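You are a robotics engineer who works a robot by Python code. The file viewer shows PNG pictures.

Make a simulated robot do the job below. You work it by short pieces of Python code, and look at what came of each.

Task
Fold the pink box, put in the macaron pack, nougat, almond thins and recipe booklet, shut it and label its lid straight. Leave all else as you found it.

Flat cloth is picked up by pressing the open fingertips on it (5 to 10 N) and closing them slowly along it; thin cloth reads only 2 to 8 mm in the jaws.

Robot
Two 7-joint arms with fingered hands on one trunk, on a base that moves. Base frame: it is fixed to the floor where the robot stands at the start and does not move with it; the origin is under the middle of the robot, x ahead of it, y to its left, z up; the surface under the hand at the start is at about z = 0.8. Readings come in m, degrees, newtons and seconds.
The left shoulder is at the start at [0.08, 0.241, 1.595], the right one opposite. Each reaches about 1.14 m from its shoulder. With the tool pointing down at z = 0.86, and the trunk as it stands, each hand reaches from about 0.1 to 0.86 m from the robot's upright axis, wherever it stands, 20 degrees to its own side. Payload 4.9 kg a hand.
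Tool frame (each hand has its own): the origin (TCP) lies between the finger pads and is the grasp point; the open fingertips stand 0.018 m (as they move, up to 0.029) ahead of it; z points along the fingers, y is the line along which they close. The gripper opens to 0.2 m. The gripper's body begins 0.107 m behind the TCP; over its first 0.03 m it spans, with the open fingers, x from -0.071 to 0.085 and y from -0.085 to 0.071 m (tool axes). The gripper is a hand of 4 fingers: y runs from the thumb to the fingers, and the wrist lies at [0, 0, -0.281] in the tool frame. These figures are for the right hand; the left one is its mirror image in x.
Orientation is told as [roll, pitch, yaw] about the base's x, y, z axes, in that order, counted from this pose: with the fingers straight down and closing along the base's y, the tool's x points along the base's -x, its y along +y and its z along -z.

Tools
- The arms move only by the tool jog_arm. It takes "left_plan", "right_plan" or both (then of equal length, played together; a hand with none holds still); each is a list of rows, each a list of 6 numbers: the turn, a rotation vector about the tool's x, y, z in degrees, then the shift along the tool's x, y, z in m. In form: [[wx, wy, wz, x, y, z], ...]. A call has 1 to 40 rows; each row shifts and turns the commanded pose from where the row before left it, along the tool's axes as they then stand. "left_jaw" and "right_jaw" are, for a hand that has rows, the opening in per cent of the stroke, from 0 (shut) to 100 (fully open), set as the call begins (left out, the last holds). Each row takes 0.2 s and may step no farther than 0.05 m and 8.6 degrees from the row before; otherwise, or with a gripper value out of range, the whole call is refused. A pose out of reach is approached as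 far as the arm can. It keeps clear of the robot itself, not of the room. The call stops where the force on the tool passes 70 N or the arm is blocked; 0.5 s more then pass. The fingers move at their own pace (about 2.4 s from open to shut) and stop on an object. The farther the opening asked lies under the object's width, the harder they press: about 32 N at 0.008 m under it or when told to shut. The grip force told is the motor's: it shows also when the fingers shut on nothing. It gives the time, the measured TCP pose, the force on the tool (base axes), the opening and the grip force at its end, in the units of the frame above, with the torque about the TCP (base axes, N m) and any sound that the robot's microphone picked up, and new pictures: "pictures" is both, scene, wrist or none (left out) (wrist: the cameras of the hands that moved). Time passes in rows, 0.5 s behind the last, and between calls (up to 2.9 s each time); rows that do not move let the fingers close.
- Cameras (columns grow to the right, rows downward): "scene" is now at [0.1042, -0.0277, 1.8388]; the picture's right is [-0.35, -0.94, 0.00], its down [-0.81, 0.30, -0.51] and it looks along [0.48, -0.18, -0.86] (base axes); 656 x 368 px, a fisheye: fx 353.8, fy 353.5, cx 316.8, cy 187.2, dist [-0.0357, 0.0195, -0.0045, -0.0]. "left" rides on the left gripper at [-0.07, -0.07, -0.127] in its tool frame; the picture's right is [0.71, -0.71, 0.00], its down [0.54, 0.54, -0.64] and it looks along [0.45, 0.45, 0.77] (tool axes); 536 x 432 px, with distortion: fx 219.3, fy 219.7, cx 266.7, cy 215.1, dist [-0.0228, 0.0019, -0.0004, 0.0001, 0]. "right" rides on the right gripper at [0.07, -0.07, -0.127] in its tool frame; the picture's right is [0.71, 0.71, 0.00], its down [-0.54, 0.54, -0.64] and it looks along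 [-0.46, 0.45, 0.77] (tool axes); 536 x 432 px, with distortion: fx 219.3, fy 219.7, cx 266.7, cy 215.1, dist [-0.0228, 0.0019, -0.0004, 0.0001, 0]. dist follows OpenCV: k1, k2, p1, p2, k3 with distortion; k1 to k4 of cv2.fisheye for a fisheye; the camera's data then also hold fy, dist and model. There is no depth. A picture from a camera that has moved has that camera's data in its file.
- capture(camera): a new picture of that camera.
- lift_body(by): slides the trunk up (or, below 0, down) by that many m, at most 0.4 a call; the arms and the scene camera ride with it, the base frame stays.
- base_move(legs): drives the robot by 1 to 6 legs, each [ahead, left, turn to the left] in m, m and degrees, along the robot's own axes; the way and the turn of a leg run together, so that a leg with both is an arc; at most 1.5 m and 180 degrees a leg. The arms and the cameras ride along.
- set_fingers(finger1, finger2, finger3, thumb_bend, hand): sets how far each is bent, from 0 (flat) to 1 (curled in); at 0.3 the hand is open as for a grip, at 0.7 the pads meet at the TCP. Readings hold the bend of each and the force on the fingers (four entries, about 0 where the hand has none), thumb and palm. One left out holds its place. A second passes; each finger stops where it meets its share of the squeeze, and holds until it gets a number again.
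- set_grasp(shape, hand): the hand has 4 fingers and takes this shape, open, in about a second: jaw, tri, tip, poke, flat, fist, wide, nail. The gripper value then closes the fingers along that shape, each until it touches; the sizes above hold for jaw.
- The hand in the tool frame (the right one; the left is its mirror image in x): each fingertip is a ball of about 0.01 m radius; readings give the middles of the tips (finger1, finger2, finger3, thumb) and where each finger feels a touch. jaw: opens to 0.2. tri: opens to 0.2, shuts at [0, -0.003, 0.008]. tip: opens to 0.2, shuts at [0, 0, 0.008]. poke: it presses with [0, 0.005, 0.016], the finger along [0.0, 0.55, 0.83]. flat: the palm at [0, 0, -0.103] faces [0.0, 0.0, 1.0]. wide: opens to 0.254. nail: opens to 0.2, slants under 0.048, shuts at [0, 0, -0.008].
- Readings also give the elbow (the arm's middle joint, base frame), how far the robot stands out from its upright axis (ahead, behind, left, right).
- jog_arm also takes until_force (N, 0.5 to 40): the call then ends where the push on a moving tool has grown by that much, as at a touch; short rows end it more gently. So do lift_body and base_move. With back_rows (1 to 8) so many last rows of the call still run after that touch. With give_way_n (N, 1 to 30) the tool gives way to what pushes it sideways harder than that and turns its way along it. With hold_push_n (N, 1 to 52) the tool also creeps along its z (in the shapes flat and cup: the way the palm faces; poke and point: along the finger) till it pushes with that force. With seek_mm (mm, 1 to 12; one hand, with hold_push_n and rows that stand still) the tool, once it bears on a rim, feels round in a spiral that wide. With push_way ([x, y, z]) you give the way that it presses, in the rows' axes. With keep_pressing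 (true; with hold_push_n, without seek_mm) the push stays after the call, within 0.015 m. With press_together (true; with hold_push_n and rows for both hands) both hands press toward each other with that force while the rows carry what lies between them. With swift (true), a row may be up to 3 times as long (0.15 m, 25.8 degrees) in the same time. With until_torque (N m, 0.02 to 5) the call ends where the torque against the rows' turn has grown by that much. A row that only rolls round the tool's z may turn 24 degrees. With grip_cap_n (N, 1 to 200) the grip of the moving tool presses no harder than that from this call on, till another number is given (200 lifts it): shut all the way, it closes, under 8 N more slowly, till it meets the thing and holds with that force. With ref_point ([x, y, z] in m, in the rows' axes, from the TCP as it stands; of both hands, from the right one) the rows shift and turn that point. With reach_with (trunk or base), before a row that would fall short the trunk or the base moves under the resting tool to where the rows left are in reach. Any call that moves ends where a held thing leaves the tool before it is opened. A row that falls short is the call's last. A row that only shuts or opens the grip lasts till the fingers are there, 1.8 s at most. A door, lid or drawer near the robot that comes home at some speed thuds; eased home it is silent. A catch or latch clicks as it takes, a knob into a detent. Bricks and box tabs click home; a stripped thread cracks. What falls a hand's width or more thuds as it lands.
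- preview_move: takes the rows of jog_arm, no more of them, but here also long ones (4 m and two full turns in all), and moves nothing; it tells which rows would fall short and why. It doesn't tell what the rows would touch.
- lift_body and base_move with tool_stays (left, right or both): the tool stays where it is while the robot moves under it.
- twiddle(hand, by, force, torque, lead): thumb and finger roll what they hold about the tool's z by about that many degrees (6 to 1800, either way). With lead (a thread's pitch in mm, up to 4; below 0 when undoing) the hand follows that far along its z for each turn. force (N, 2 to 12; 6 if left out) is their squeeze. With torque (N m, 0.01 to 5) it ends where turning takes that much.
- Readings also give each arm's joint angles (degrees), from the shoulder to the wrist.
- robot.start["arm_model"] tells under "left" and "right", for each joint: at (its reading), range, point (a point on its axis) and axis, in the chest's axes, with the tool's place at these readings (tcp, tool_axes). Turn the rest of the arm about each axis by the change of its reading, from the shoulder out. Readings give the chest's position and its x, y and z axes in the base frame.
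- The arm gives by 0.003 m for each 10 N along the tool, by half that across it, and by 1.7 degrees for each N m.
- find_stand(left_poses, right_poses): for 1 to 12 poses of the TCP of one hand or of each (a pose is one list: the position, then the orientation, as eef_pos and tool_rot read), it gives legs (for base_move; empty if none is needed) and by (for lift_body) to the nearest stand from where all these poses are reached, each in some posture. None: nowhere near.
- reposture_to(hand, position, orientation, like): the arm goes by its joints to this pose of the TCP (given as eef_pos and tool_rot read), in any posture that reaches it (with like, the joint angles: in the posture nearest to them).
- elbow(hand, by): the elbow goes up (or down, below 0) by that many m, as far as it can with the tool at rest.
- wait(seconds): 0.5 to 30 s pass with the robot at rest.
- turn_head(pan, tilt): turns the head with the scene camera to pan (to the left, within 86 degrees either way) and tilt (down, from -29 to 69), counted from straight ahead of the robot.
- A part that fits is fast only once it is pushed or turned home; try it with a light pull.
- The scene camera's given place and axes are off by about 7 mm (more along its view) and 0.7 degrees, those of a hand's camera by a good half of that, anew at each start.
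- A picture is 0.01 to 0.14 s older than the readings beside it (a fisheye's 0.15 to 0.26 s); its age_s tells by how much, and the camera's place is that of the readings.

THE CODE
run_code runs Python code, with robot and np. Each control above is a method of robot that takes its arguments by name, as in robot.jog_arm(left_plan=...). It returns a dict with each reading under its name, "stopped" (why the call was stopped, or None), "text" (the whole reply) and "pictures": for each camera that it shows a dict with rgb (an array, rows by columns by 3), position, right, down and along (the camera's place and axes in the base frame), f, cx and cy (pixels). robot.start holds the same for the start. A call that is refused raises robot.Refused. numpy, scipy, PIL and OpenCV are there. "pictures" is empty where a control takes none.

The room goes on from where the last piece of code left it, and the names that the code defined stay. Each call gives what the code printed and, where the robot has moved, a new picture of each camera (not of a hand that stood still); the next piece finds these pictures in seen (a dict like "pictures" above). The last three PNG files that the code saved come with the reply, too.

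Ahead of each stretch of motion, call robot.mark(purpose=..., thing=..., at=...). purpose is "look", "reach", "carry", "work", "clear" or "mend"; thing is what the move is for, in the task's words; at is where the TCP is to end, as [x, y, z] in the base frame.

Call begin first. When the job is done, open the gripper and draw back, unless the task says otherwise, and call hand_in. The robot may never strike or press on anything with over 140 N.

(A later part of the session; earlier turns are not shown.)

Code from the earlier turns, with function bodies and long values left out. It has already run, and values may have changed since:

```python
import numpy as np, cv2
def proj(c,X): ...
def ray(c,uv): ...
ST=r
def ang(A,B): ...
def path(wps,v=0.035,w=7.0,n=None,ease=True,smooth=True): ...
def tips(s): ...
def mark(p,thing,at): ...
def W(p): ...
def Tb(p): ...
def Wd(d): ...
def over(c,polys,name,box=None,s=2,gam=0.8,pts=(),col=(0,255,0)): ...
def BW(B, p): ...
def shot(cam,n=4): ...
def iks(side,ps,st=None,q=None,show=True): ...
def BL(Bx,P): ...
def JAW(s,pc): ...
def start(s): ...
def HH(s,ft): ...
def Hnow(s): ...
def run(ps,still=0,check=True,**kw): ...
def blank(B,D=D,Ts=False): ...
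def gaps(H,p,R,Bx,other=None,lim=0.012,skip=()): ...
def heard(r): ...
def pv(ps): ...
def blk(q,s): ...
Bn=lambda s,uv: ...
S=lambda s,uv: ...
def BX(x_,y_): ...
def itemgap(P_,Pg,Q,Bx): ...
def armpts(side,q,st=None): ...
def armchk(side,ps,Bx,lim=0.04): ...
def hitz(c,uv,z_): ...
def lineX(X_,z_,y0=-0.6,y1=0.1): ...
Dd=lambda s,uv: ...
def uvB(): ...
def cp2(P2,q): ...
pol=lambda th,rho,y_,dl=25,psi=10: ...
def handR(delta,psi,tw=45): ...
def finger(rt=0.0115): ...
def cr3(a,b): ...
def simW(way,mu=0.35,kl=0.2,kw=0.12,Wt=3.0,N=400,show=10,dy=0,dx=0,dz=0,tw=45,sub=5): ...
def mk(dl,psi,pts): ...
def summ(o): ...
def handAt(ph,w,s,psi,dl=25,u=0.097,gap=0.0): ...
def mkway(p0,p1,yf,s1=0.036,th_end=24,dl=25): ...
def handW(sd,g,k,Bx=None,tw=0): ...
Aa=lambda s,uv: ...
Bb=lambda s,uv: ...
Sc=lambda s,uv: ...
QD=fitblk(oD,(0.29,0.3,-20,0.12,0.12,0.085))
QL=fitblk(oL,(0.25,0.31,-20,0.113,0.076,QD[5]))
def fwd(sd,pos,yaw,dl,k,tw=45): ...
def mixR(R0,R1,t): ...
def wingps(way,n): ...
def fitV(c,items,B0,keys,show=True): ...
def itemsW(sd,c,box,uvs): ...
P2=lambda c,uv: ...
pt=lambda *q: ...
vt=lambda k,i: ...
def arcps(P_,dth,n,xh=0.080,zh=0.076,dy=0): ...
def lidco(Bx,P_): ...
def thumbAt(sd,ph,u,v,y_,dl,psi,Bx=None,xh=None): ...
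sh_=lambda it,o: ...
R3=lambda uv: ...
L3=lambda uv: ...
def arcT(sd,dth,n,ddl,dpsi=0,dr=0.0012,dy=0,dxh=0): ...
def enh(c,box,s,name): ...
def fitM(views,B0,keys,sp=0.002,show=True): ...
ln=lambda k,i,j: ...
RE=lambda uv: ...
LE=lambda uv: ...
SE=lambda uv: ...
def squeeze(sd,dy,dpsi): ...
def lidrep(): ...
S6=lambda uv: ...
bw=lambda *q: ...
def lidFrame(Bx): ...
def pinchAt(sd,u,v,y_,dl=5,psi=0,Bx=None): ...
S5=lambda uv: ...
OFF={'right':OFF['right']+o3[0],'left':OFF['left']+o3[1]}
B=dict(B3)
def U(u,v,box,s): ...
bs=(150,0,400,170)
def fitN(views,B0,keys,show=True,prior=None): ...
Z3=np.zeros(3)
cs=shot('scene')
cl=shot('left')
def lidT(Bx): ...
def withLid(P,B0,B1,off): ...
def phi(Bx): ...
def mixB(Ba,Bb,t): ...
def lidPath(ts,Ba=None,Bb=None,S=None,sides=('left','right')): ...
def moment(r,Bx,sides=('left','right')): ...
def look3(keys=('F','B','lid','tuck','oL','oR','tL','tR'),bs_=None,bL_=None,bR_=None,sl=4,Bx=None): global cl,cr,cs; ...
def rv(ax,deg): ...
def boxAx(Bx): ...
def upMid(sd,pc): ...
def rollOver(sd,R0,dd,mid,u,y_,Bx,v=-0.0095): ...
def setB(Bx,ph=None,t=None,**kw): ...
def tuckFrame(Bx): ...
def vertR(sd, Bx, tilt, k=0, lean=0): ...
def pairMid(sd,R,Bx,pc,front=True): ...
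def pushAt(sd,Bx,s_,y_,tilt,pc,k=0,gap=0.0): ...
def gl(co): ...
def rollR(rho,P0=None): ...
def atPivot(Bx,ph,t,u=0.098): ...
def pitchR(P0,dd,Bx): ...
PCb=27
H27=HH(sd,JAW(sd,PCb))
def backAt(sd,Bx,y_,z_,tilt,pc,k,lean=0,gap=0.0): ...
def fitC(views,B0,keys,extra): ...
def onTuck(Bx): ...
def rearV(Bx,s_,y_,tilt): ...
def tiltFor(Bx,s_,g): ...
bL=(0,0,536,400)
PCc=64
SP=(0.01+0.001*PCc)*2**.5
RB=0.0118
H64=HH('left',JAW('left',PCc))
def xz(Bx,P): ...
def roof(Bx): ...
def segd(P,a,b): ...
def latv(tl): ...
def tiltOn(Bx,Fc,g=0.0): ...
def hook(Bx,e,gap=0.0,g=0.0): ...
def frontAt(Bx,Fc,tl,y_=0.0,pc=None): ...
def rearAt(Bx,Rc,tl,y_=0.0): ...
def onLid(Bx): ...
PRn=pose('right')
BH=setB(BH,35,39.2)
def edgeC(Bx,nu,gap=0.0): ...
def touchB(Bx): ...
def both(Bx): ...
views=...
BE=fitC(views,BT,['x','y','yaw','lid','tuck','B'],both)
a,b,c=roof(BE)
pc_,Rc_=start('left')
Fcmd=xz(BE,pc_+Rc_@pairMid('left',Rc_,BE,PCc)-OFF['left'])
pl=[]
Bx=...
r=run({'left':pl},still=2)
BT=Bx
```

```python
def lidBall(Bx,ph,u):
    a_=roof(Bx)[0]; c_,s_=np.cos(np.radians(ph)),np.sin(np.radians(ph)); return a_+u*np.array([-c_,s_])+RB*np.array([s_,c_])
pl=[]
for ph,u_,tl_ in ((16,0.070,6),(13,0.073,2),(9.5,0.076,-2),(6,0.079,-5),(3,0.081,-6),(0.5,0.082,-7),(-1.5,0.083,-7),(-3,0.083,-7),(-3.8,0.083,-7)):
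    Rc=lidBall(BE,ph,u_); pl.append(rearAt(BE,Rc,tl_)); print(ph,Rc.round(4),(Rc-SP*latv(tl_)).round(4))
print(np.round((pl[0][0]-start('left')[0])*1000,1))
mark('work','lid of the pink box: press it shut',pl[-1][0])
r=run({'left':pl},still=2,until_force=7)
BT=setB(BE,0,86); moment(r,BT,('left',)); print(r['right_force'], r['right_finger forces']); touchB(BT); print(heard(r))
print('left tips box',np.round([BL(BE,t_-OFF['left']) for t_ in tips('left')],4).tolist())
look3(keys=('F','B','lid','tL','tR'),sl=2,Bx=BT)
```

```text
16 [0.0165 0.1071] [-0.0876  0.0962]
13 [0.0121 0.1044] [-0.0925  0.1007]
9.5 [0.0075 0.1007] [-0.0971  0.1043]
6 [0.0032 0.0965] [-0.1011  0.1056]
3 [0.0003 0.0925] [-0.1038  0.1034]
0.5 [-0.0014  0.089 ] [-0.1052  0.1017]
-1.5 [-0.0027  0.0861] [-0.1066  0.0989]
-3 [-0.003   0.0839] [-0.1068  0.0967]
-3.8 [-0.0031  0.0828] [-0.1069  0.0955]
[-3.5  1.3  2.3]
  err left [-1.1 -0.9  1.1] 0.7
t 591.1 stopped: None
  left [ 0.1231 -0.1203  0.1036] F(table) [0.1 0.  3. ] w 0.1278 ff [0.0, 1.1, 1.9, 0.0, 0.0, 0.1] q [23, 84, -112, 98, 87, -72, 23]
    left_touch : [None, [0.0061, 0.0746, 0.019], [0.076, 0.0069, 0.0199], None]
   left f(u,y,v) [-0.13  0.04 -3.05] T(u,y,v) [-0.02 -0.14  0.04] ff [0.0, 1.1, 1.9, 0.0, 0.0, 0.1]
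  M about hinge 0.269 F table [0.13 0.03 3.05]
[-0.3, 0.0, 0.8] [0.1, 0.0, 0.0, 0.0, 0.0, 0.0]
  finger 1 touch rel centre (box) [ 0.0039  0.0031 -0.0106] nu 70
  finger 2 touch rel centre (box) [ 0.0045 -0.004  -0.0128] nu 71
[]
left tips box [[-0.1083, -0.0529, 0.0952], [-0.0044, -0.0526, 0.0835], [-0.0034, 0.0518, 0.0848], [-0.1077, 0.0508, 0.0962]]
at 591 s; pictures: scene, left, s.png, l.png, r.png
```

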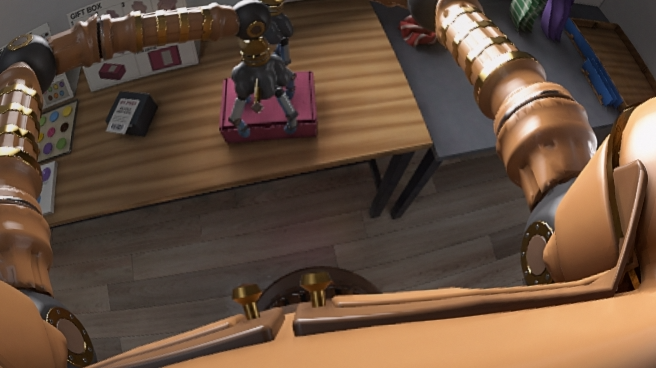

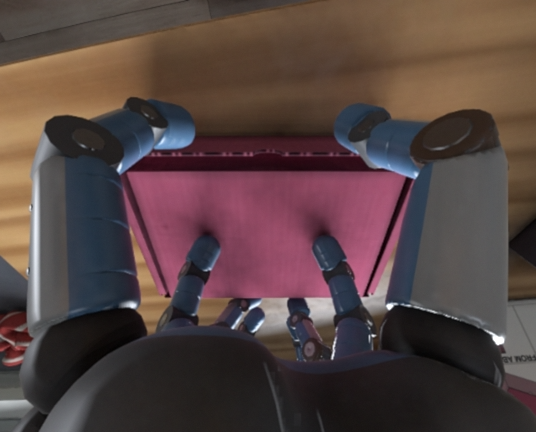

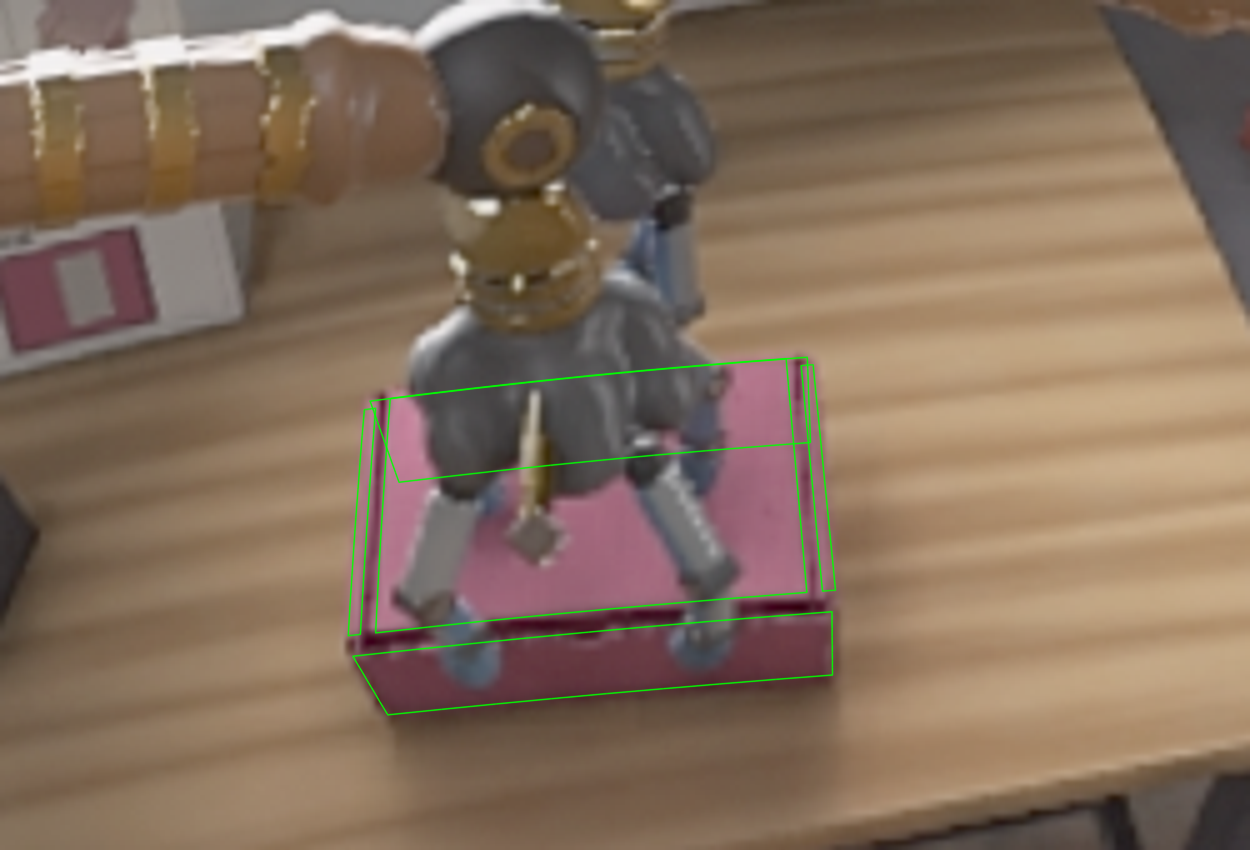

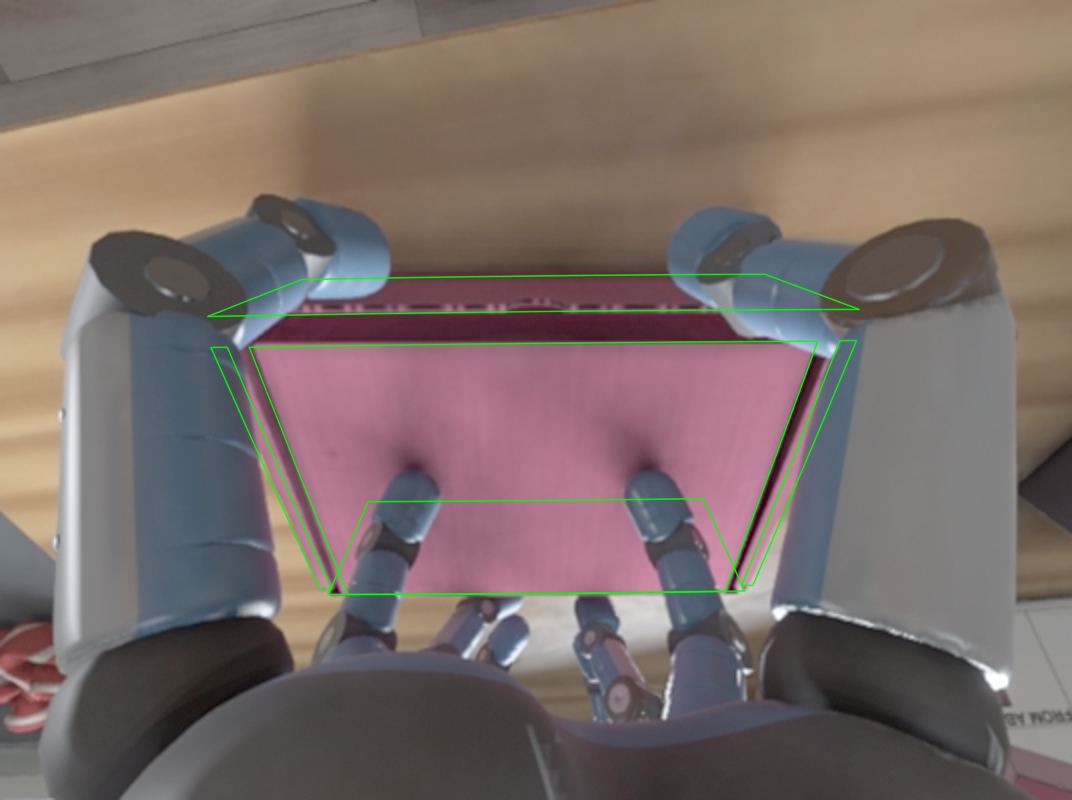

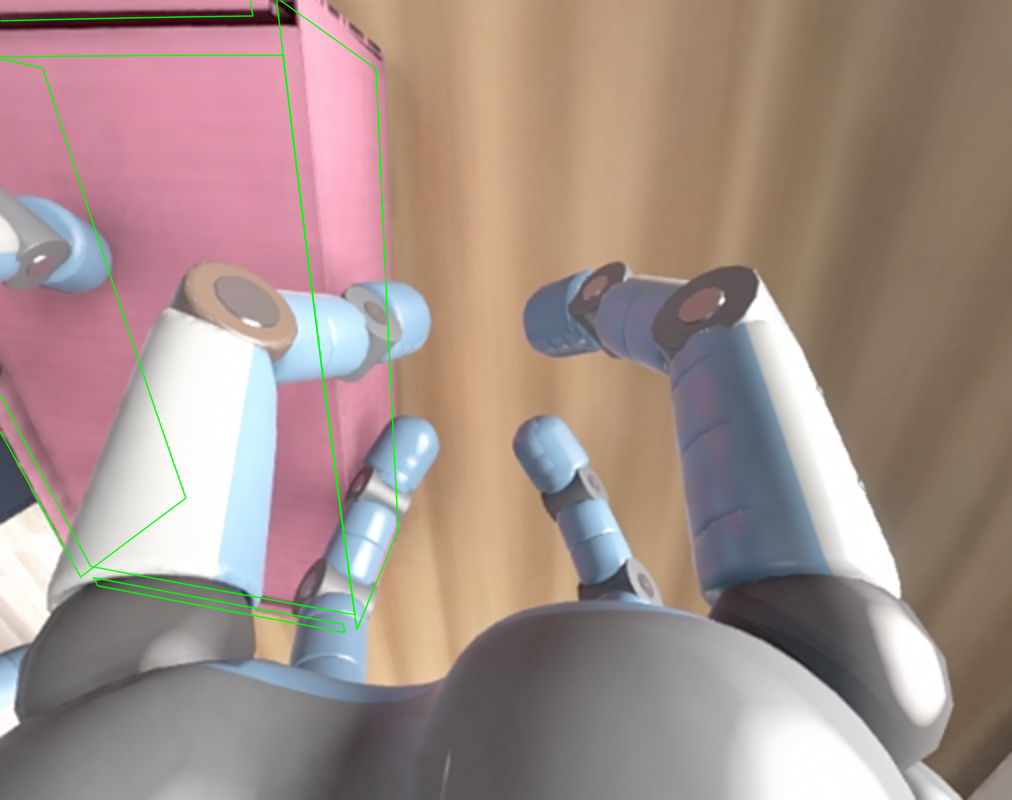

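```python
p_,R_=start('left')
pl=[(p_+np.array([0,0,-0.002*(j+1)]),R_) for j in range(4)]
r=run({'left':pl},still=0,until_force=4)
print(r['text'][:300]); moment(r,BT,('left',)); print(heard(r))
print('left tips box',np.round([BL(BE,t_-OFF['left']) for t_ in tips('left')],4).tolist())
cl=shot('left'); cr=shot('right'); cs=shot('scene')
over(cl,[],'l.png',box=(90,110,450,320),s=3.4,gam=0.5)
over(cr,[],'r.png',box=(0,0,260,340),s=3,gam=1.0)
```

```text
t 592.1 stopped: stopped in row 3 (left hand): the force on the tool changed by as much as was asked; the commanded pose now lies on the row's line, as far along as the tool got
  left [ 0.1239 -0.1206  0.1046] F(table) [-0.3 -0.2  2.5] w 0.1282 ff [0.0, 2.7, 0.1, 0.0, 0.0, 0.1] q [23, 84, -112, 98, 87, -72, 23]
    left_touch : [None, [0.0053, 0.0764, 0.0199], None, None]
t: 592.1
left_eef_pos: [0.5116, -0.1434, 0.9046]
left_tool_rot: [-4.4, -4.4, -154.5]
left_force: [-0.3, -0.1, 2.5]
left_torque: [-0.19, -0.11, 0.03]
left_grip_width: 0.1282
left_finger_force: 0.1
left_shape: jaw
left_bend: [0.44, 0.44, 0.45, 0.44]
left_finger forces: [0.0, 2.7, 0.1, 0.0, 0.0, 0.1]
l
   left f(u,y,v) [ 0.25 -0.19 -2.5 ] T(u,y,v) [ 0.14 -0.17 -0.03] ff [0.0, 2.7, 0.1, 0.0, 0.0, 0.1]
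  M about hinge 0.159 F table [-0.27 -0.16  2.5 ]
[]
left tips box [[-0.1075, -0.0531, 0.0962], [-0.0028, -0.0542, 0.0861], [-0.0037, 0.05, 0.0854], [-0.1068, 0.0506, 0.097]]
at 592 s; pictures: scene, l.png, r.png
```

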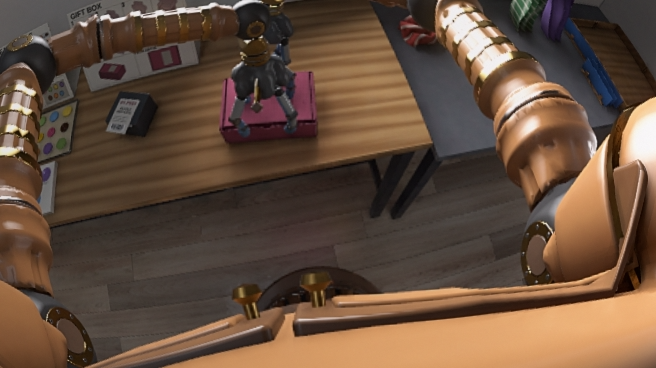

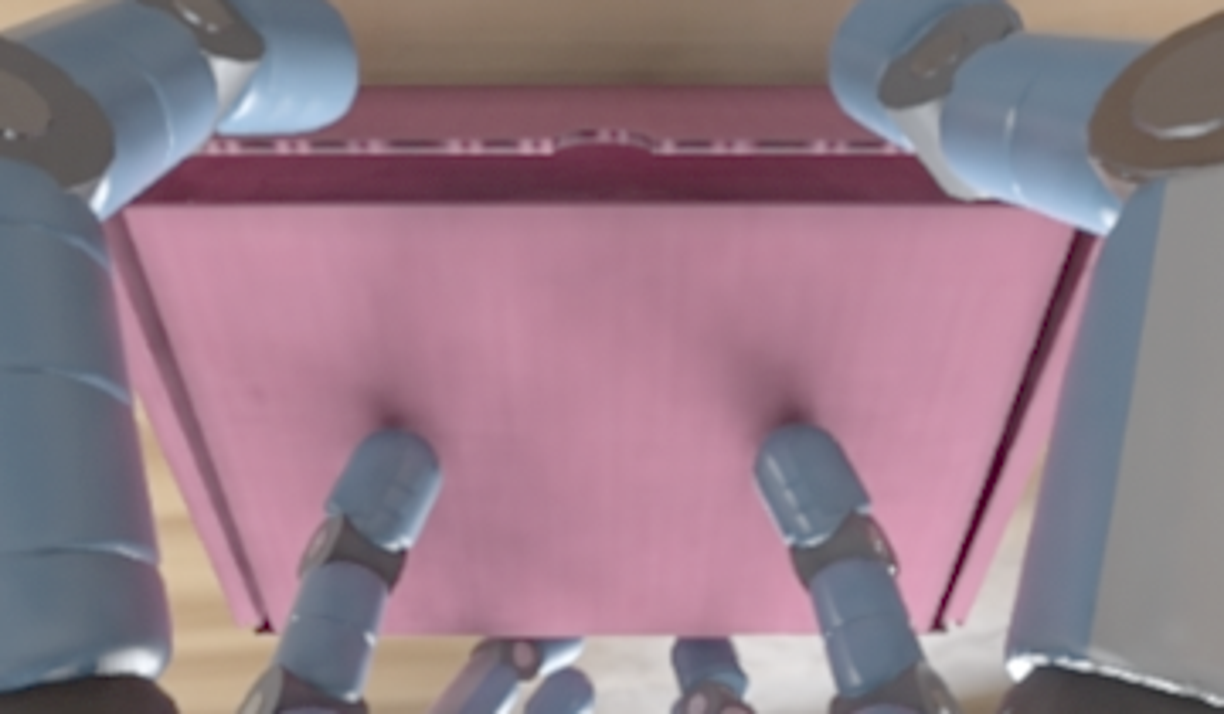

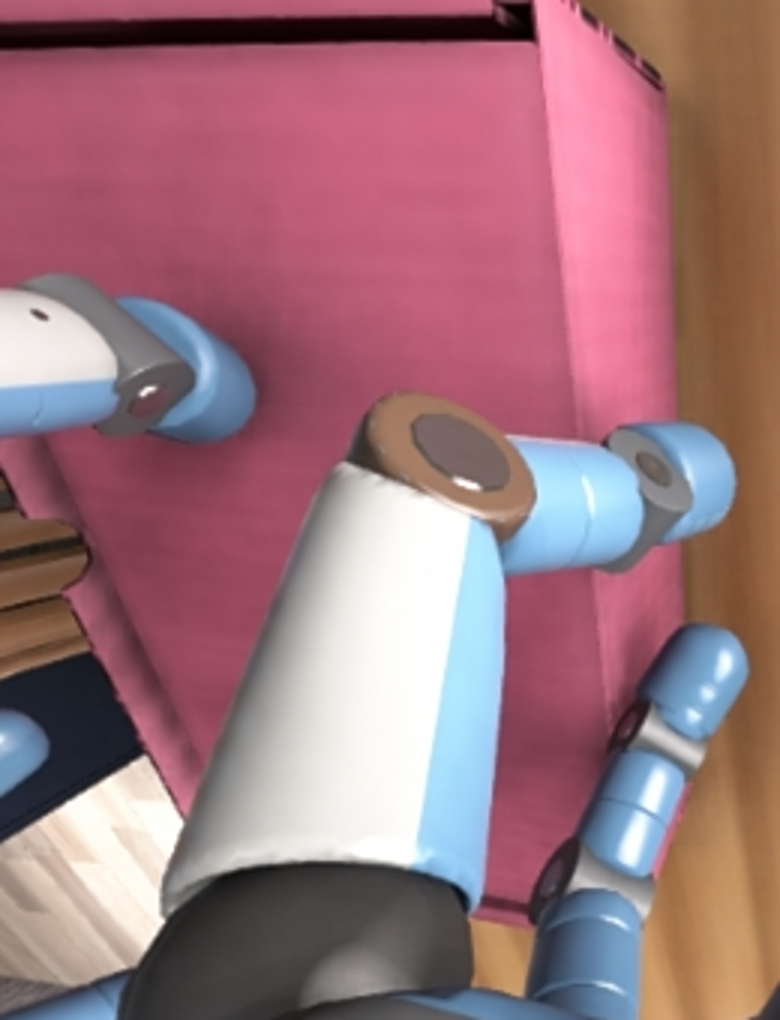

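```python
B.update(setB(BE,-0.5,86))
print(QL, QD)
def labR(yaw,dl,k=0): return fwd('left',np.zeros(3),yaw,dl,k)[1]
q=fwd('left',np.array([0.2,0.32,0.08]),-22.6,12,0); print(np.round(Tb(q[0]),4),np.round(q[1],2), np.round(q[1]@np.array([-1,-1,0])/2**.5,2))
print(ST['left_joint angles'])
def dirT(yaw): return np.array([np.cos(np.radians(yaw)),np.sin(np.radians(yaw)),0])
NE=np.array([0.1935,0.3227,0.076])
def midAt(P,R): return (W(P)-R@np.array([0,0,0.008]),R)
H12=HH('left',JAW('left',12))
for dl in (8,12,16):
    q=midAt(NE+0.011*dirT(-22.6),labR(-22.6,dl)); print(dl,gaps(H12,q[0],q[1],B,lim=0.03))
for off in (0,-15,-30):
    qp=midAt(NE+0.011*dirT(-22.6),labR(-22.6+off,12))
    qq=midAt(Tb(BW(B,np.array([-0.045,-0.022,0.108])).ravel()),labR(B['yaw']+off,17))
    pa,Ra=start('left')
    print('off',off,'turn',round(ang(Ra,qp[1])))
    for nm_,qs in (('pick',[qp]),('place',[qp,qq])):
        for q0_ in ([20,30,-30,110,0,-20,0],):
            print(nm_,end=' '); iks('left',sum([path([a_,b_],n=8) for a_,b_ in zip([(pa,Ra)]+qs[:-1],qs)],[]))
```

```text
[  0.2465   0.3006 -22.6468   0.1147   0.0758   0.0744] [  0.2744   0.2888 -22.5319   0.1065   0.1147   0.0721]
[0.2  0.32 0.08] [[-0.52  0.28  0.81]
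 [-0.5   0.67 -0.55]
 [-0.69 -0.69 -0.21]] [ 0.17 -0.12  0.98]
[22.8, 84.3, -111.7, 98.0, 86.6, -71.5, 23.2]
8 {'table:f2': 27, 'table:f3': 27, 'table:palm': 17, 'disp:f1': 3, 'disp:f2': -20, 'disp:f3': -8, 'disp:th': 3, 'label:f1': 1, 'label:f2': -3, 'label:f3': -3, 'label:th': 1}
12 {'table:palm': 28, 'disp:f1': 3, 'disp:f2': -19, 'disp:f3': -7, 'disp:th': 3, 'label:f1': 1, 'label:f2': -3, 'label:f3': -3, 'label:th': 1}
16 {'disp:f1': 3, 'disp:f2': -18, 'disp:f3': -6, 'disp:th': 3, 'label:f1': 1, 'label:f2': -3, 'label:f3': -3, 'label:th': 1}
off 0 turn 168
pick left ik [ 105.   49. -116.   93.  150.  -18.   25.] err 0.0001
place left ik [  70.   29. -134.  117.  132.   65.   30.] err 0.0057
off -15 turn 156
pick left ik [ 100.   44. -103.   82.  133.  -43.   36.] err 0.0
place left ik [  73.   38. -135.  120.  140.   49.   28.] err 0.0002
off -30 turn 144
pick left ik [ 87.  49. -97.  67. 140. -61.  29.] err 0.0
place left ik [  60.   57. -134.  119.  138.   40.   48.] err 0.0001
at 592 s; pictures: none, as the robot has not moved
```

```python
OFFY=-18
ZW=Wd(np.array([0,0,1.]))
def labHand(yaw,dl,off=OFFY):
    R=labR(yaw+off,0); wv=Wd(np.cross([0,0,1.],dirT(yaw))); return rv(wv,dl)@R
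print(np.round(labHand(-22.6,12)[:,2],3))
PCl=18; H18=HH('left',JAW('left',PCl))
QP=midAt(NE+0.011*dirT(-22.6),labHand(-22.6,11)); QP0=midAt(NE-0.05*dirT(-22.6)+np.array([0,0,0.008]),labHand(-22.6,11))
QQ=midAt(Tb(BW(B,np.array([-0.045,-0.022,0.108])).ravel()),labHand(B['yaw'],17))
pa,Ra=start('left')
w1=(pa+np.array([-0.008,0.008,0.045]),mixR(Ra,QP0[1],0.04))
w2=(W(np.array([0.12,0.08,0.215])),mixR(Ra,QP0[1],0.42))
w3=(W(np.array([0.125,0.30,0.15])),mixR(Ra,QP0[1],0.88))
pl=path([(pa,Ra),w1,w2,w3,QP0],v=0.04,w=7.8); print(len(pl))
pb,Rb=start('right'); RW=vertR('right',B,4,-1,0)
QW=(BW(B,np.array([0.06,-0.022,0.165])).ravel()+OFF['right']-RW@pairMid('right',RW,B,PCb),RW)
pr=path([(pb,Rb),(pb+np.array([0.008,0,0.05]),mixR(Rb,RW,0.3)),QW],n=12); pr=[(pb,Rb)]*0+pr+[QW]*(len(pl)-12)
print(pv({'left':pl,'right':pr}))
for j,(q,qr) in enumerate(zip(pl,pr)):
    Hh=H64 if j<4 else H18
    g_=gaps(Hh,q[0]-OFF['left'],q[1],B,other=(H27,qr[0]-OFF['right'],qr[1]),lim=0.04,skip=('wL','wR','tuck'))
    print(j,np.round(Tb(q[0]),3),g_, gaps(H27,qr[0]-OFF['right'],qr[1],B,lim=0.012,skip=('wL','wR')) if j<12 else '')
print([(a_[0],a_[1]) for a_ in armchk('left',pl,B)][::3])
for qq in (QP,QQ): iks('left',pl+path([QP0,QP],n=3)+path([QP,qq],n=8))
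```

```text
[ 0.593 -0.781 -0.198]
22
every row is in reach
0 [ 0.119 -0.119  0.125] {'F:f1': 36, 'F:th': 36, 'lid:f2': 18, 'lid:f3': 16} {}
1 [ 0.114 -0.113  0.152] {'lid:f3': 39} {}
2 [ 0.113 -0.099  0.167] {} {}
3 [ 0.113 -0.078  0.18 ] {} {}
4 [ 0.114 -0.052  0.191] {} {}
5 [ 0.115 -0.023  0.201] {} {}
6 [0.117 0.007 0.207] {} {}
7 [0.118 0.037 0.212] {} {}
8 [0.12  0.066 0.215] {} {}
9 [0.12  0.091 0.215] {} {}
10 [0.12  0.115 0.213] {} {}
11 [0.12 0.14 0.21] {} {}
12 [0.12  0.165 0.205] {} 
13 [0.119 0.189 0.199] {} 
14 [0.119 0.213 0.191] {} 
15 [0.119 0.237 0.182] {} 
16 [0.121 0.26  0.172] {} 
17 [0.122 0.282 0.161] {} 
18 [0.125 0.303 0.148] {} 
19 [0.131 0.323 0.126] {'label:f2': 28} 
20 [0.138 0.339 0.1  ] {'disp:f2': 36, 'label:f1': 30, 'label:f2': 13, 'label:f3': 40} 
21 [0.141 0.347 0.085] {'table:f2': 30, 'table:f3': 36, 'table:palm': 30, 'disp:f1': 34, 'disp:f2': 33, 'label:f1': 15, 'label:f2': 12, 'label:f3': 36, 'label:th': 36} 
[([24.0, 85.0, -110.0, 99.0, 89.0, -72.0, 24.0], {}), ([38.0, 84.0, -104.0, 105.0, 96.0, -69.0, 29.0], {}), ([56.0, 80.0, -101.0, 107.0, 105.0, -65.0, 28.0], {}), ([71.0, 74.0, -101.0, 106.0, 113.0, -63.0, 27.0], {}), ([84.0, 67.0, -101.0, 102.0, 121.0, -62.0, 27.0], {}), ([95.0, 60.0, -103.0, 97.0, 127.0, -59.0, 30.0], {}), ([103.0, 53.0, -105.0, 91.0, 133.0, -55.0, 34.0], {}), ([106.0, 46.0, -105.0, 82.0, 136.0, -51.0, 36.0], {})]
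left ik [  97.   45. -101.   78.  137.  -48.   36.] err 0.0
left ik [  71.   42. -134.  119.  139.   45.   37.] err 0.0001
at 592 s; pictures: scene
```

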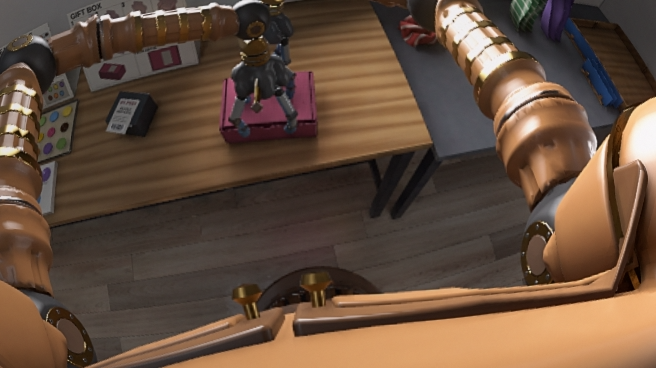

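```python
mark('reach','label on its dispenser',QP[0])
r=run({'left':pl,'right':pr},still=1,left_jaw=PCl)
print(heard(r), r['left_elbow'])
cs=shot('scene'); cl=shot('left'); cr=shot('right')
def labPoly(c_,yaw,z_,L=0.1147,Wl=0.0758):
    a_=dirT(yaw); b_=np.array([-a_[1],a_[0],0]); c3=np.array([c_[0],c_[1],z_])
    return np.array([W(c3+i*L/2*a_+j*Wl/2*b_) for i,j in ((-1,-1),(-1,1),(1,1),(1,-1))])
LP=labPoly(QL[:2],QL[2],0.076)
bl=blank(B)
over(cs,[bl[k] for k in ('F','B','lid','tL','tR')]+[LP],'s.png',box=(80,40,340,170),s=5,gam=0.6)
over(cl,[LP],'l.png',box=(130,40,430,300),s=4,gam=0.7)
over(cr,[bl[k]+OFF['right'] for k in ('F','B','lid','tL','tR')],'r.png',box=(0,0,536,432),s=2,gam=0.8)
```

```text
err left [ 0.1 -0.3  0.1] 0.5
  err right [ 1.   1.5 -2. ] 0.2
t 597.6 stopped: None
  left [0.1415 0.3468 0.0856] F(table) [-0.2  0.3 -0.3] w 0.0357 ff [0.1, 0.1, 0.0, 0.0, 0.0, 0.0] q [107, 46, -105, 83, 135, -50, 37]
  right [ 0.26   -0.1584  0.1806] F(table) [-0.3  0.5 -1.1] w 0.0541 ff [0.0, 0.0, 0.0, 0.0, 0.0, 0.0] q [21, 91, -108, 87, 87, -71, 120]
[] [0.0649, 0.5043, 1.08]
at 598 s; pictures: scene, right, left, s.png, l.png, r.png
```

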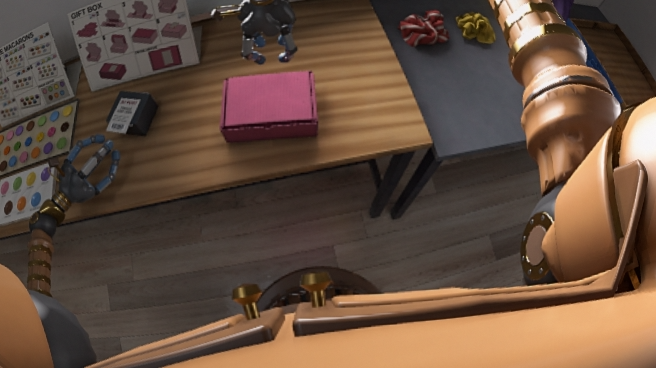

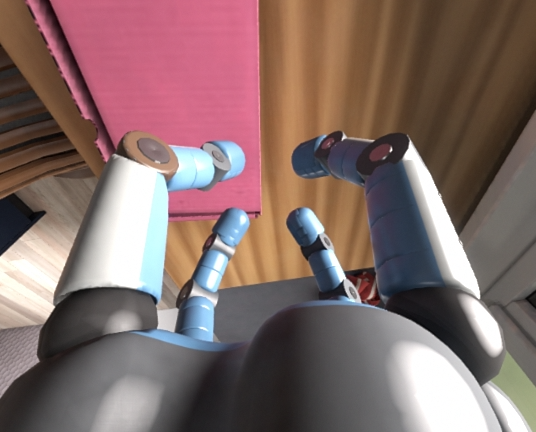

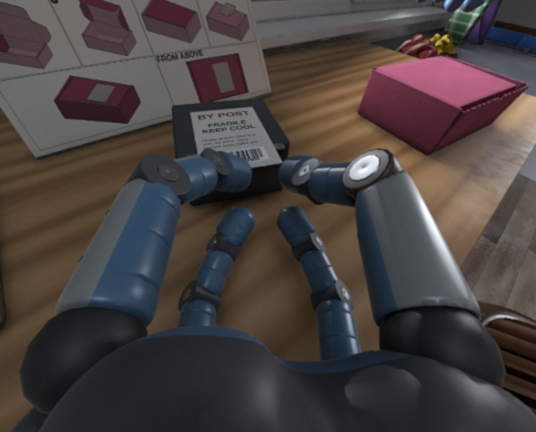

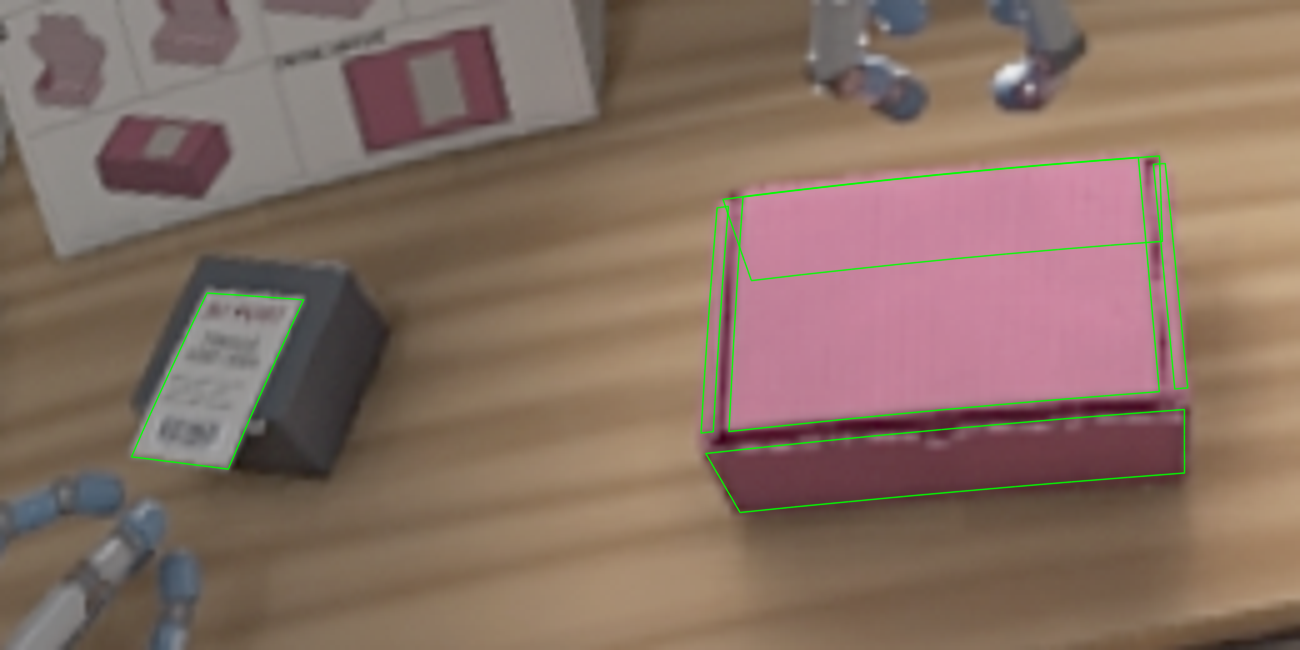

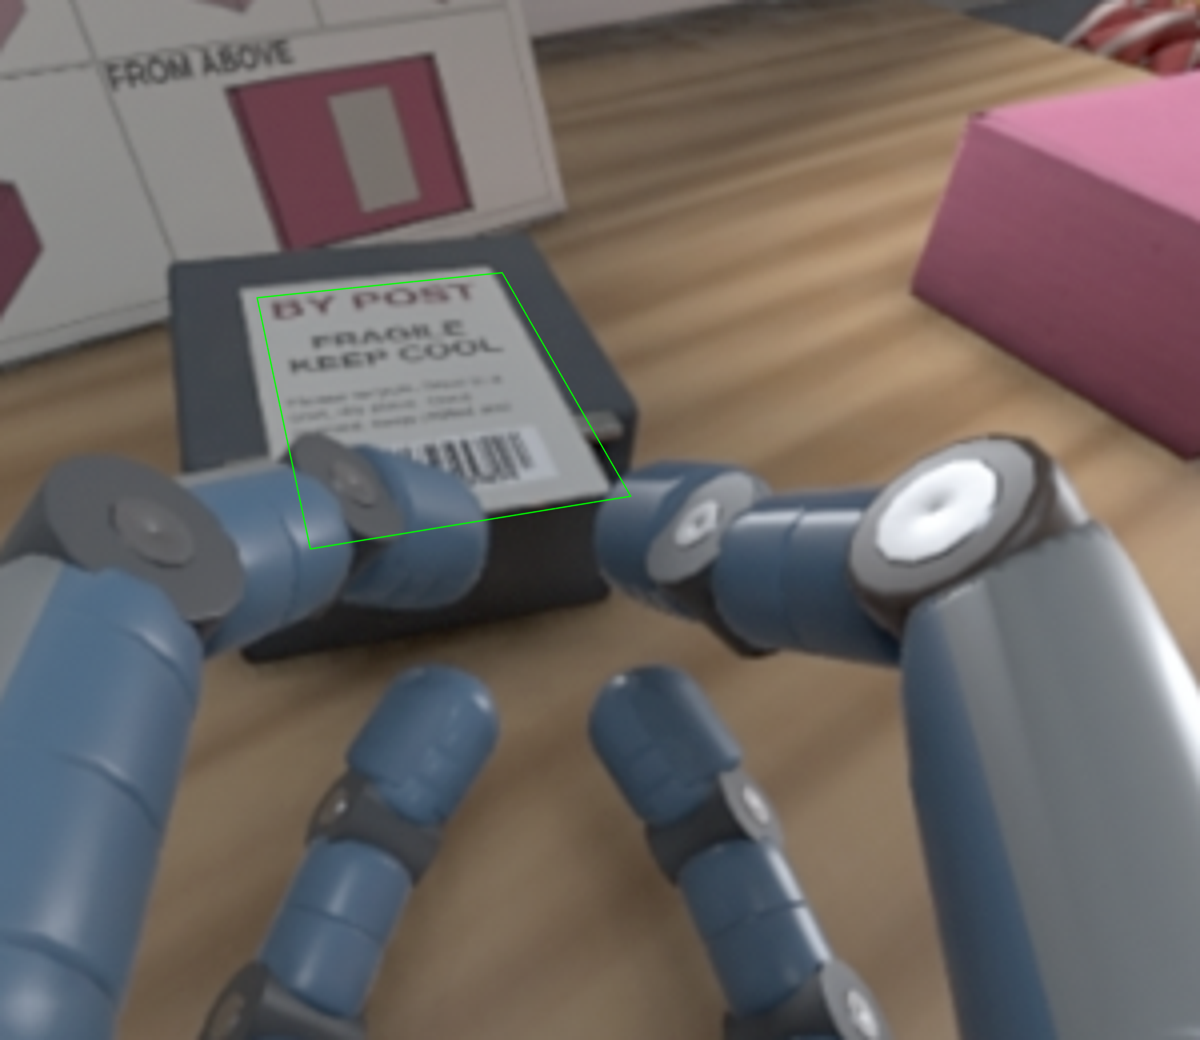

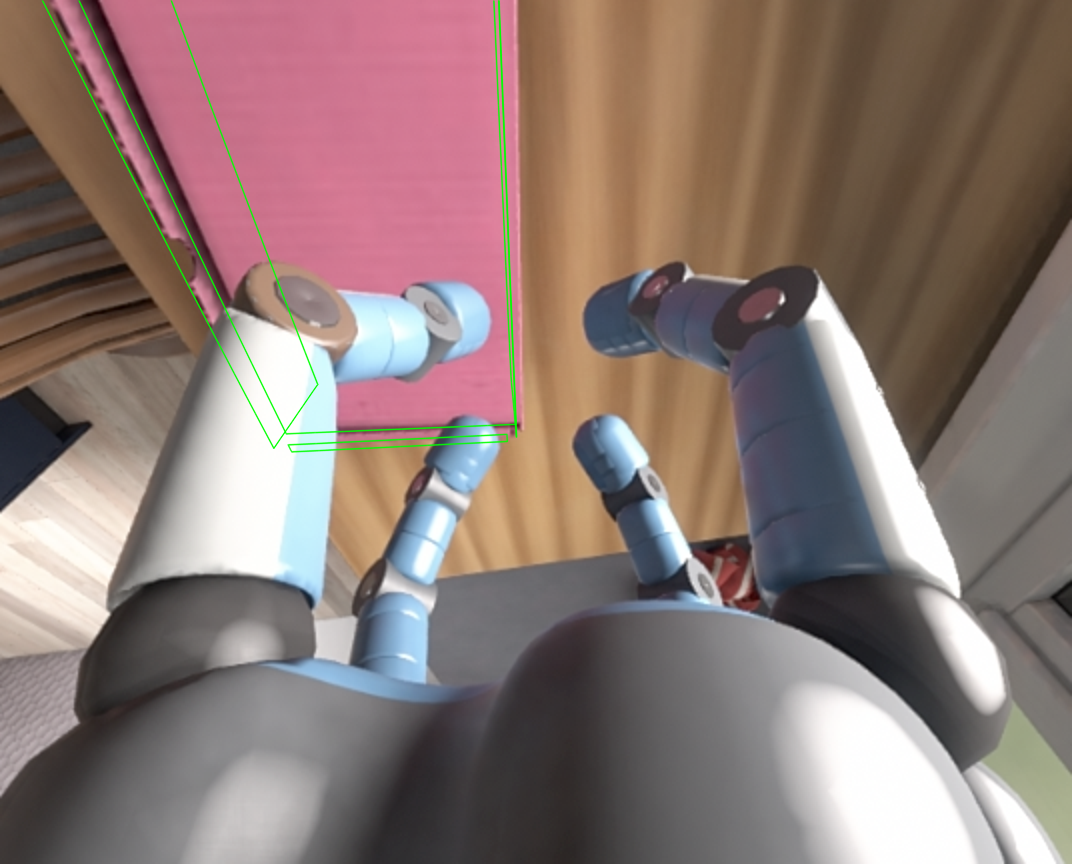

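```python
from scipy.optimize import least_squares
b4=(130,40,430,300)
def linres(c,a,b,uv):
    q_=proj(c,a+(b-a)*np.linspace(-0.1,1.1,121)[:,None]); uv=np.array(uv)
    i=int(np.clip(np.argmin(np.linalg.norm(q_-uv,axis=1)),1,119)); d_=q_[i+1]-q_[i-1]; d_/=np.linalg.norm(d_)
    return d_[0]*(uv-q_[i])[1]-d_[1]*(uv-q_[i])[0]
def resL(x,wd=0.5):
    dx=x[:3]*0.001; L_=labPoly(QL[:2]+dx[:2],QL[2]+x[3],0.076+dx[2])
    Dt=labPoly(QD[:2]+dx[:2],QD[2]+x[3],0.0025+QD[5]+dx[2]-0.0015,QD[3],QD[4]); Db=labPoly(QD[:2]+dx[:2],QD[2]+x[3],0.0025+dx[2],QD[3],QD[4])
    out=[]
    for P,uv in ((L_[2],(241,290)),(L_[3],(492,268)),(L_[0],(608,497))): out+=list(proj(cl,P[None])[0]-U(*uv,b4,4))
    out+=[linres(cl,L_[1],L_[2],U(268,450,b4,4)),linres(cl,L_[0],L_[1],U(500,513,b4,4))]
    for P,uv in ((Dt[2],(170,266)),(Dt[3],(527,233)),(Dt[0],(636,410)),(Db[0],(608,597)),(Db[1],(245,658))): out+=list(wd*(proj(cl,P[None])[0]-U(*uv,b4,4)))
    return np.array(out)
for wd in (0,0.5):
    s_=least_squares(resL,np.zeros(4),args=(wd,)); print(wd,s_.x.round(2),s_.fun.round(1))
bl=blank(B)
over(cl,[],'l.png',box=(345,45,536,165),s=6.5,gam=0.6)
over(cl,[],'r.png',box=(185,95,300,180),s=10,gam=0.7)
over(cl,[],'s.png',box=(150,40,280,110),s=9,gam=0.7)
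```

```text
0 [ 1.29  4.75  2.16 -1.23] [ 0.4  0.3 -0.1  0.2  0.3 -0.2  0.6 -0.2  0.   0.  -0.   0.  -0.   0.
 -0.   0.   0.   0. ]
0.5 [ 1.56  4.57  2.24 -1.2 ] [ 0.4  0.1 -0.1 -0.   0.3 -0.5  0.5 -0.5  0.3 -0.  -0.   0.4 -0.3  0.4
 -0.2  0.6  0.3  1. ]
at 598 s; pictures: l.png, r.png, s.png
```

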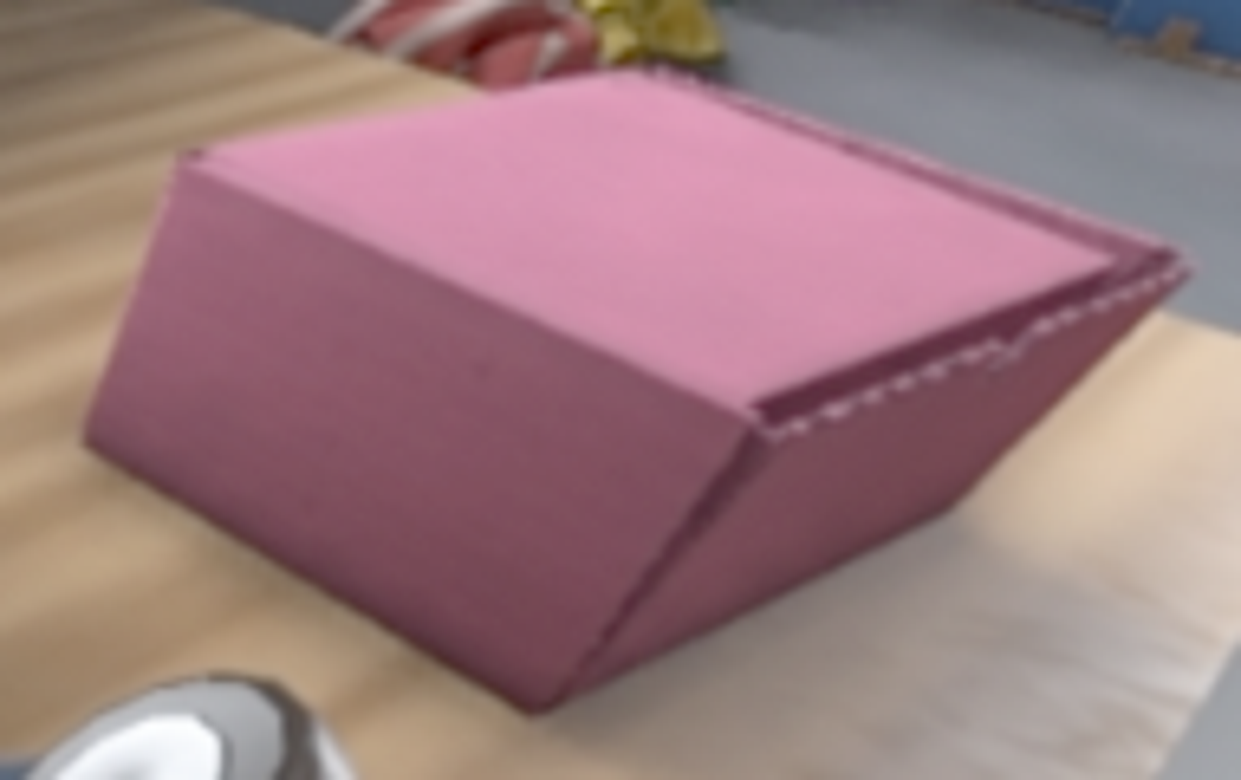

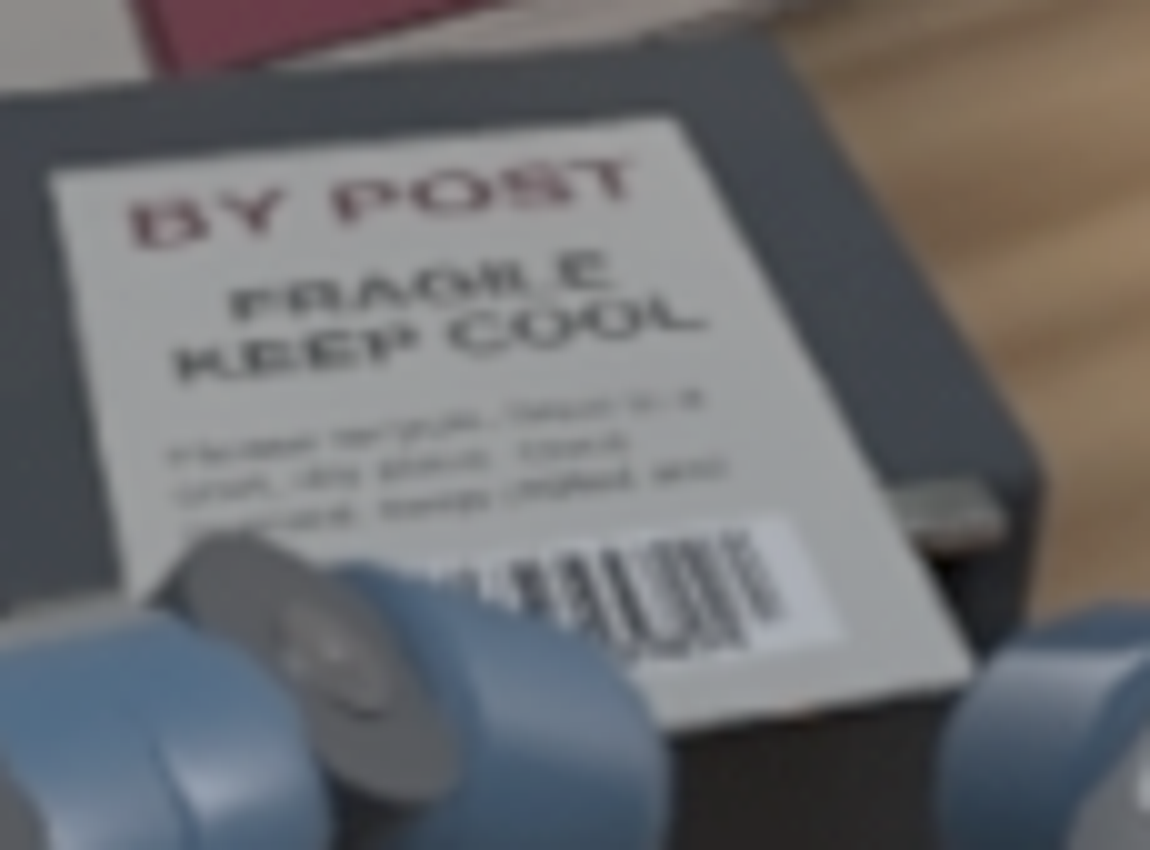

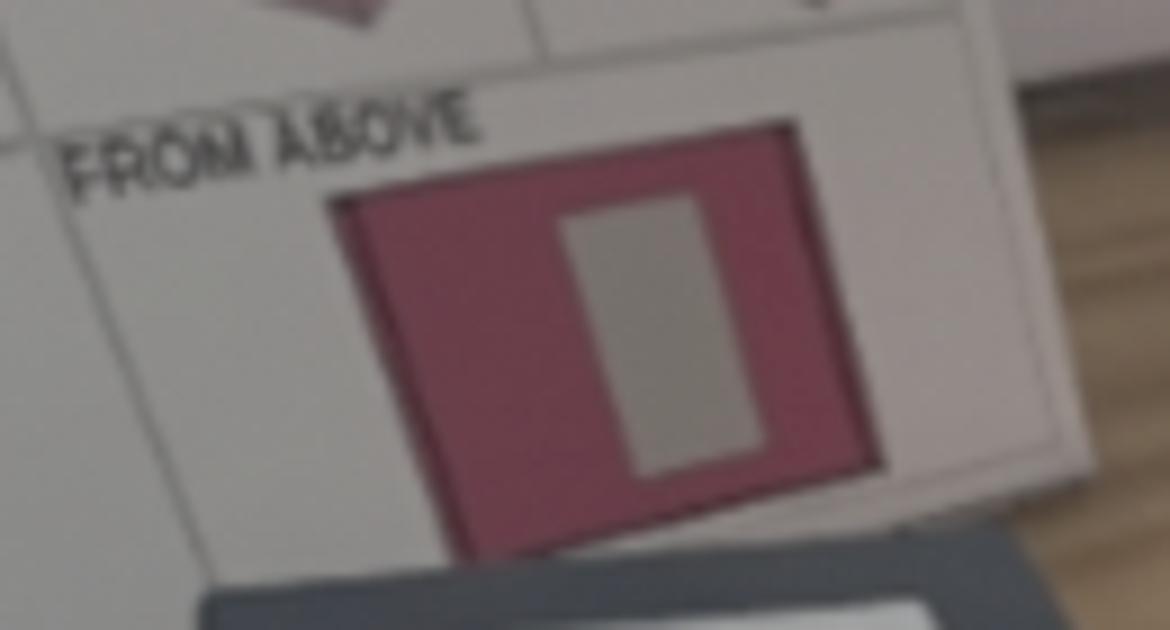

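```python
import cv2
bz=(150,40,280,110)
def und(uv): 
    v_=ray(cl,np.array([U(*uv,bz,9)],float)); v_=np.array(v_[-1] if isinstance(v_,tuple) else v_).reshape(-1,3)[0]
    return [v_@np.array(cl['right'])/(v_@np.array(cl['along'])),v_@np.array(cl['down'])/(v_@np.array(cl['along']))]
Hm=cv2.getPerspectiveTransform(np.float32([und(x_) for x_ in ((328,199),(797,119),(885,468),(462,577))]),np.float32([[0.079,0.124],[0.079,-0.124],[-0.079,-0.124],[-0.079,0.124]]))
lc=cv2.perspectiveTransform(np.float32([[und(x_) for x_ in ((558,217),(695,191),(767,445),(638,480))]]),Hm)[0]; print(lc.round(4),lc.mean(0).round(4))
dL=np.array([0.0015,0.0046,0.0020]); YL=QL[2]-1.0
NE2=np.array([QL[0],QL[1],0.076])+dL-0.0574*dirT(YL)
QP=midAt(NE2+0.012*dirT(YL),labHand(YL,11))
wa=midAt(NE2-0.02*dirT(YL)+np.array([0,0,0.001]),labHand(YL,11))
pl=path([start('left'),wa,QP],n=5)
mark('reach','label on its dispenser',QP[0])
r=run({'left':pl},still=1)
cl=shot('left')
LP=labPoly(QL[:2]+dL[:2],YL,0.076+dL[2])
over(cl,[LP],'l.png',box=(150,60,420,300),s=4.5,gam=0.7)
print(np.round([Tb(t_)-NE2 for t_ in tips('left')]@np.array([dirT(YL),dirT(YL+90),[0,0,1]]).T,4))
```

```text
[[ 0.0568  0.0176]
 [ 0.0572 -0.0574]
 [-0.0555 -0.0583]
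 [-0.057   0.0181]] [ 0.0004 -0.02  ]
  err left [ 1.2  2.1 -1.3] 0.1
t 599.1 stopped: None
  left [0.2017 0.3307 0.0782] F(table) [-0.7 -1.4  0.5] w 0.0357 ff [0.0, 0.0, 0.0, 0.0, 0.0, 0.0] q [96, 45, -100, 76, 137, -50, 35]
[[ 0.0219  0.0207  0.0167]
 [ 0.0152  0.0208 -0.0208]
 [ 0.003  -0.0156 -0.019 ]
 [ 0.0109 -0.0166  0.0192]]
at 599 s; pictures: scene, left, l.png
```

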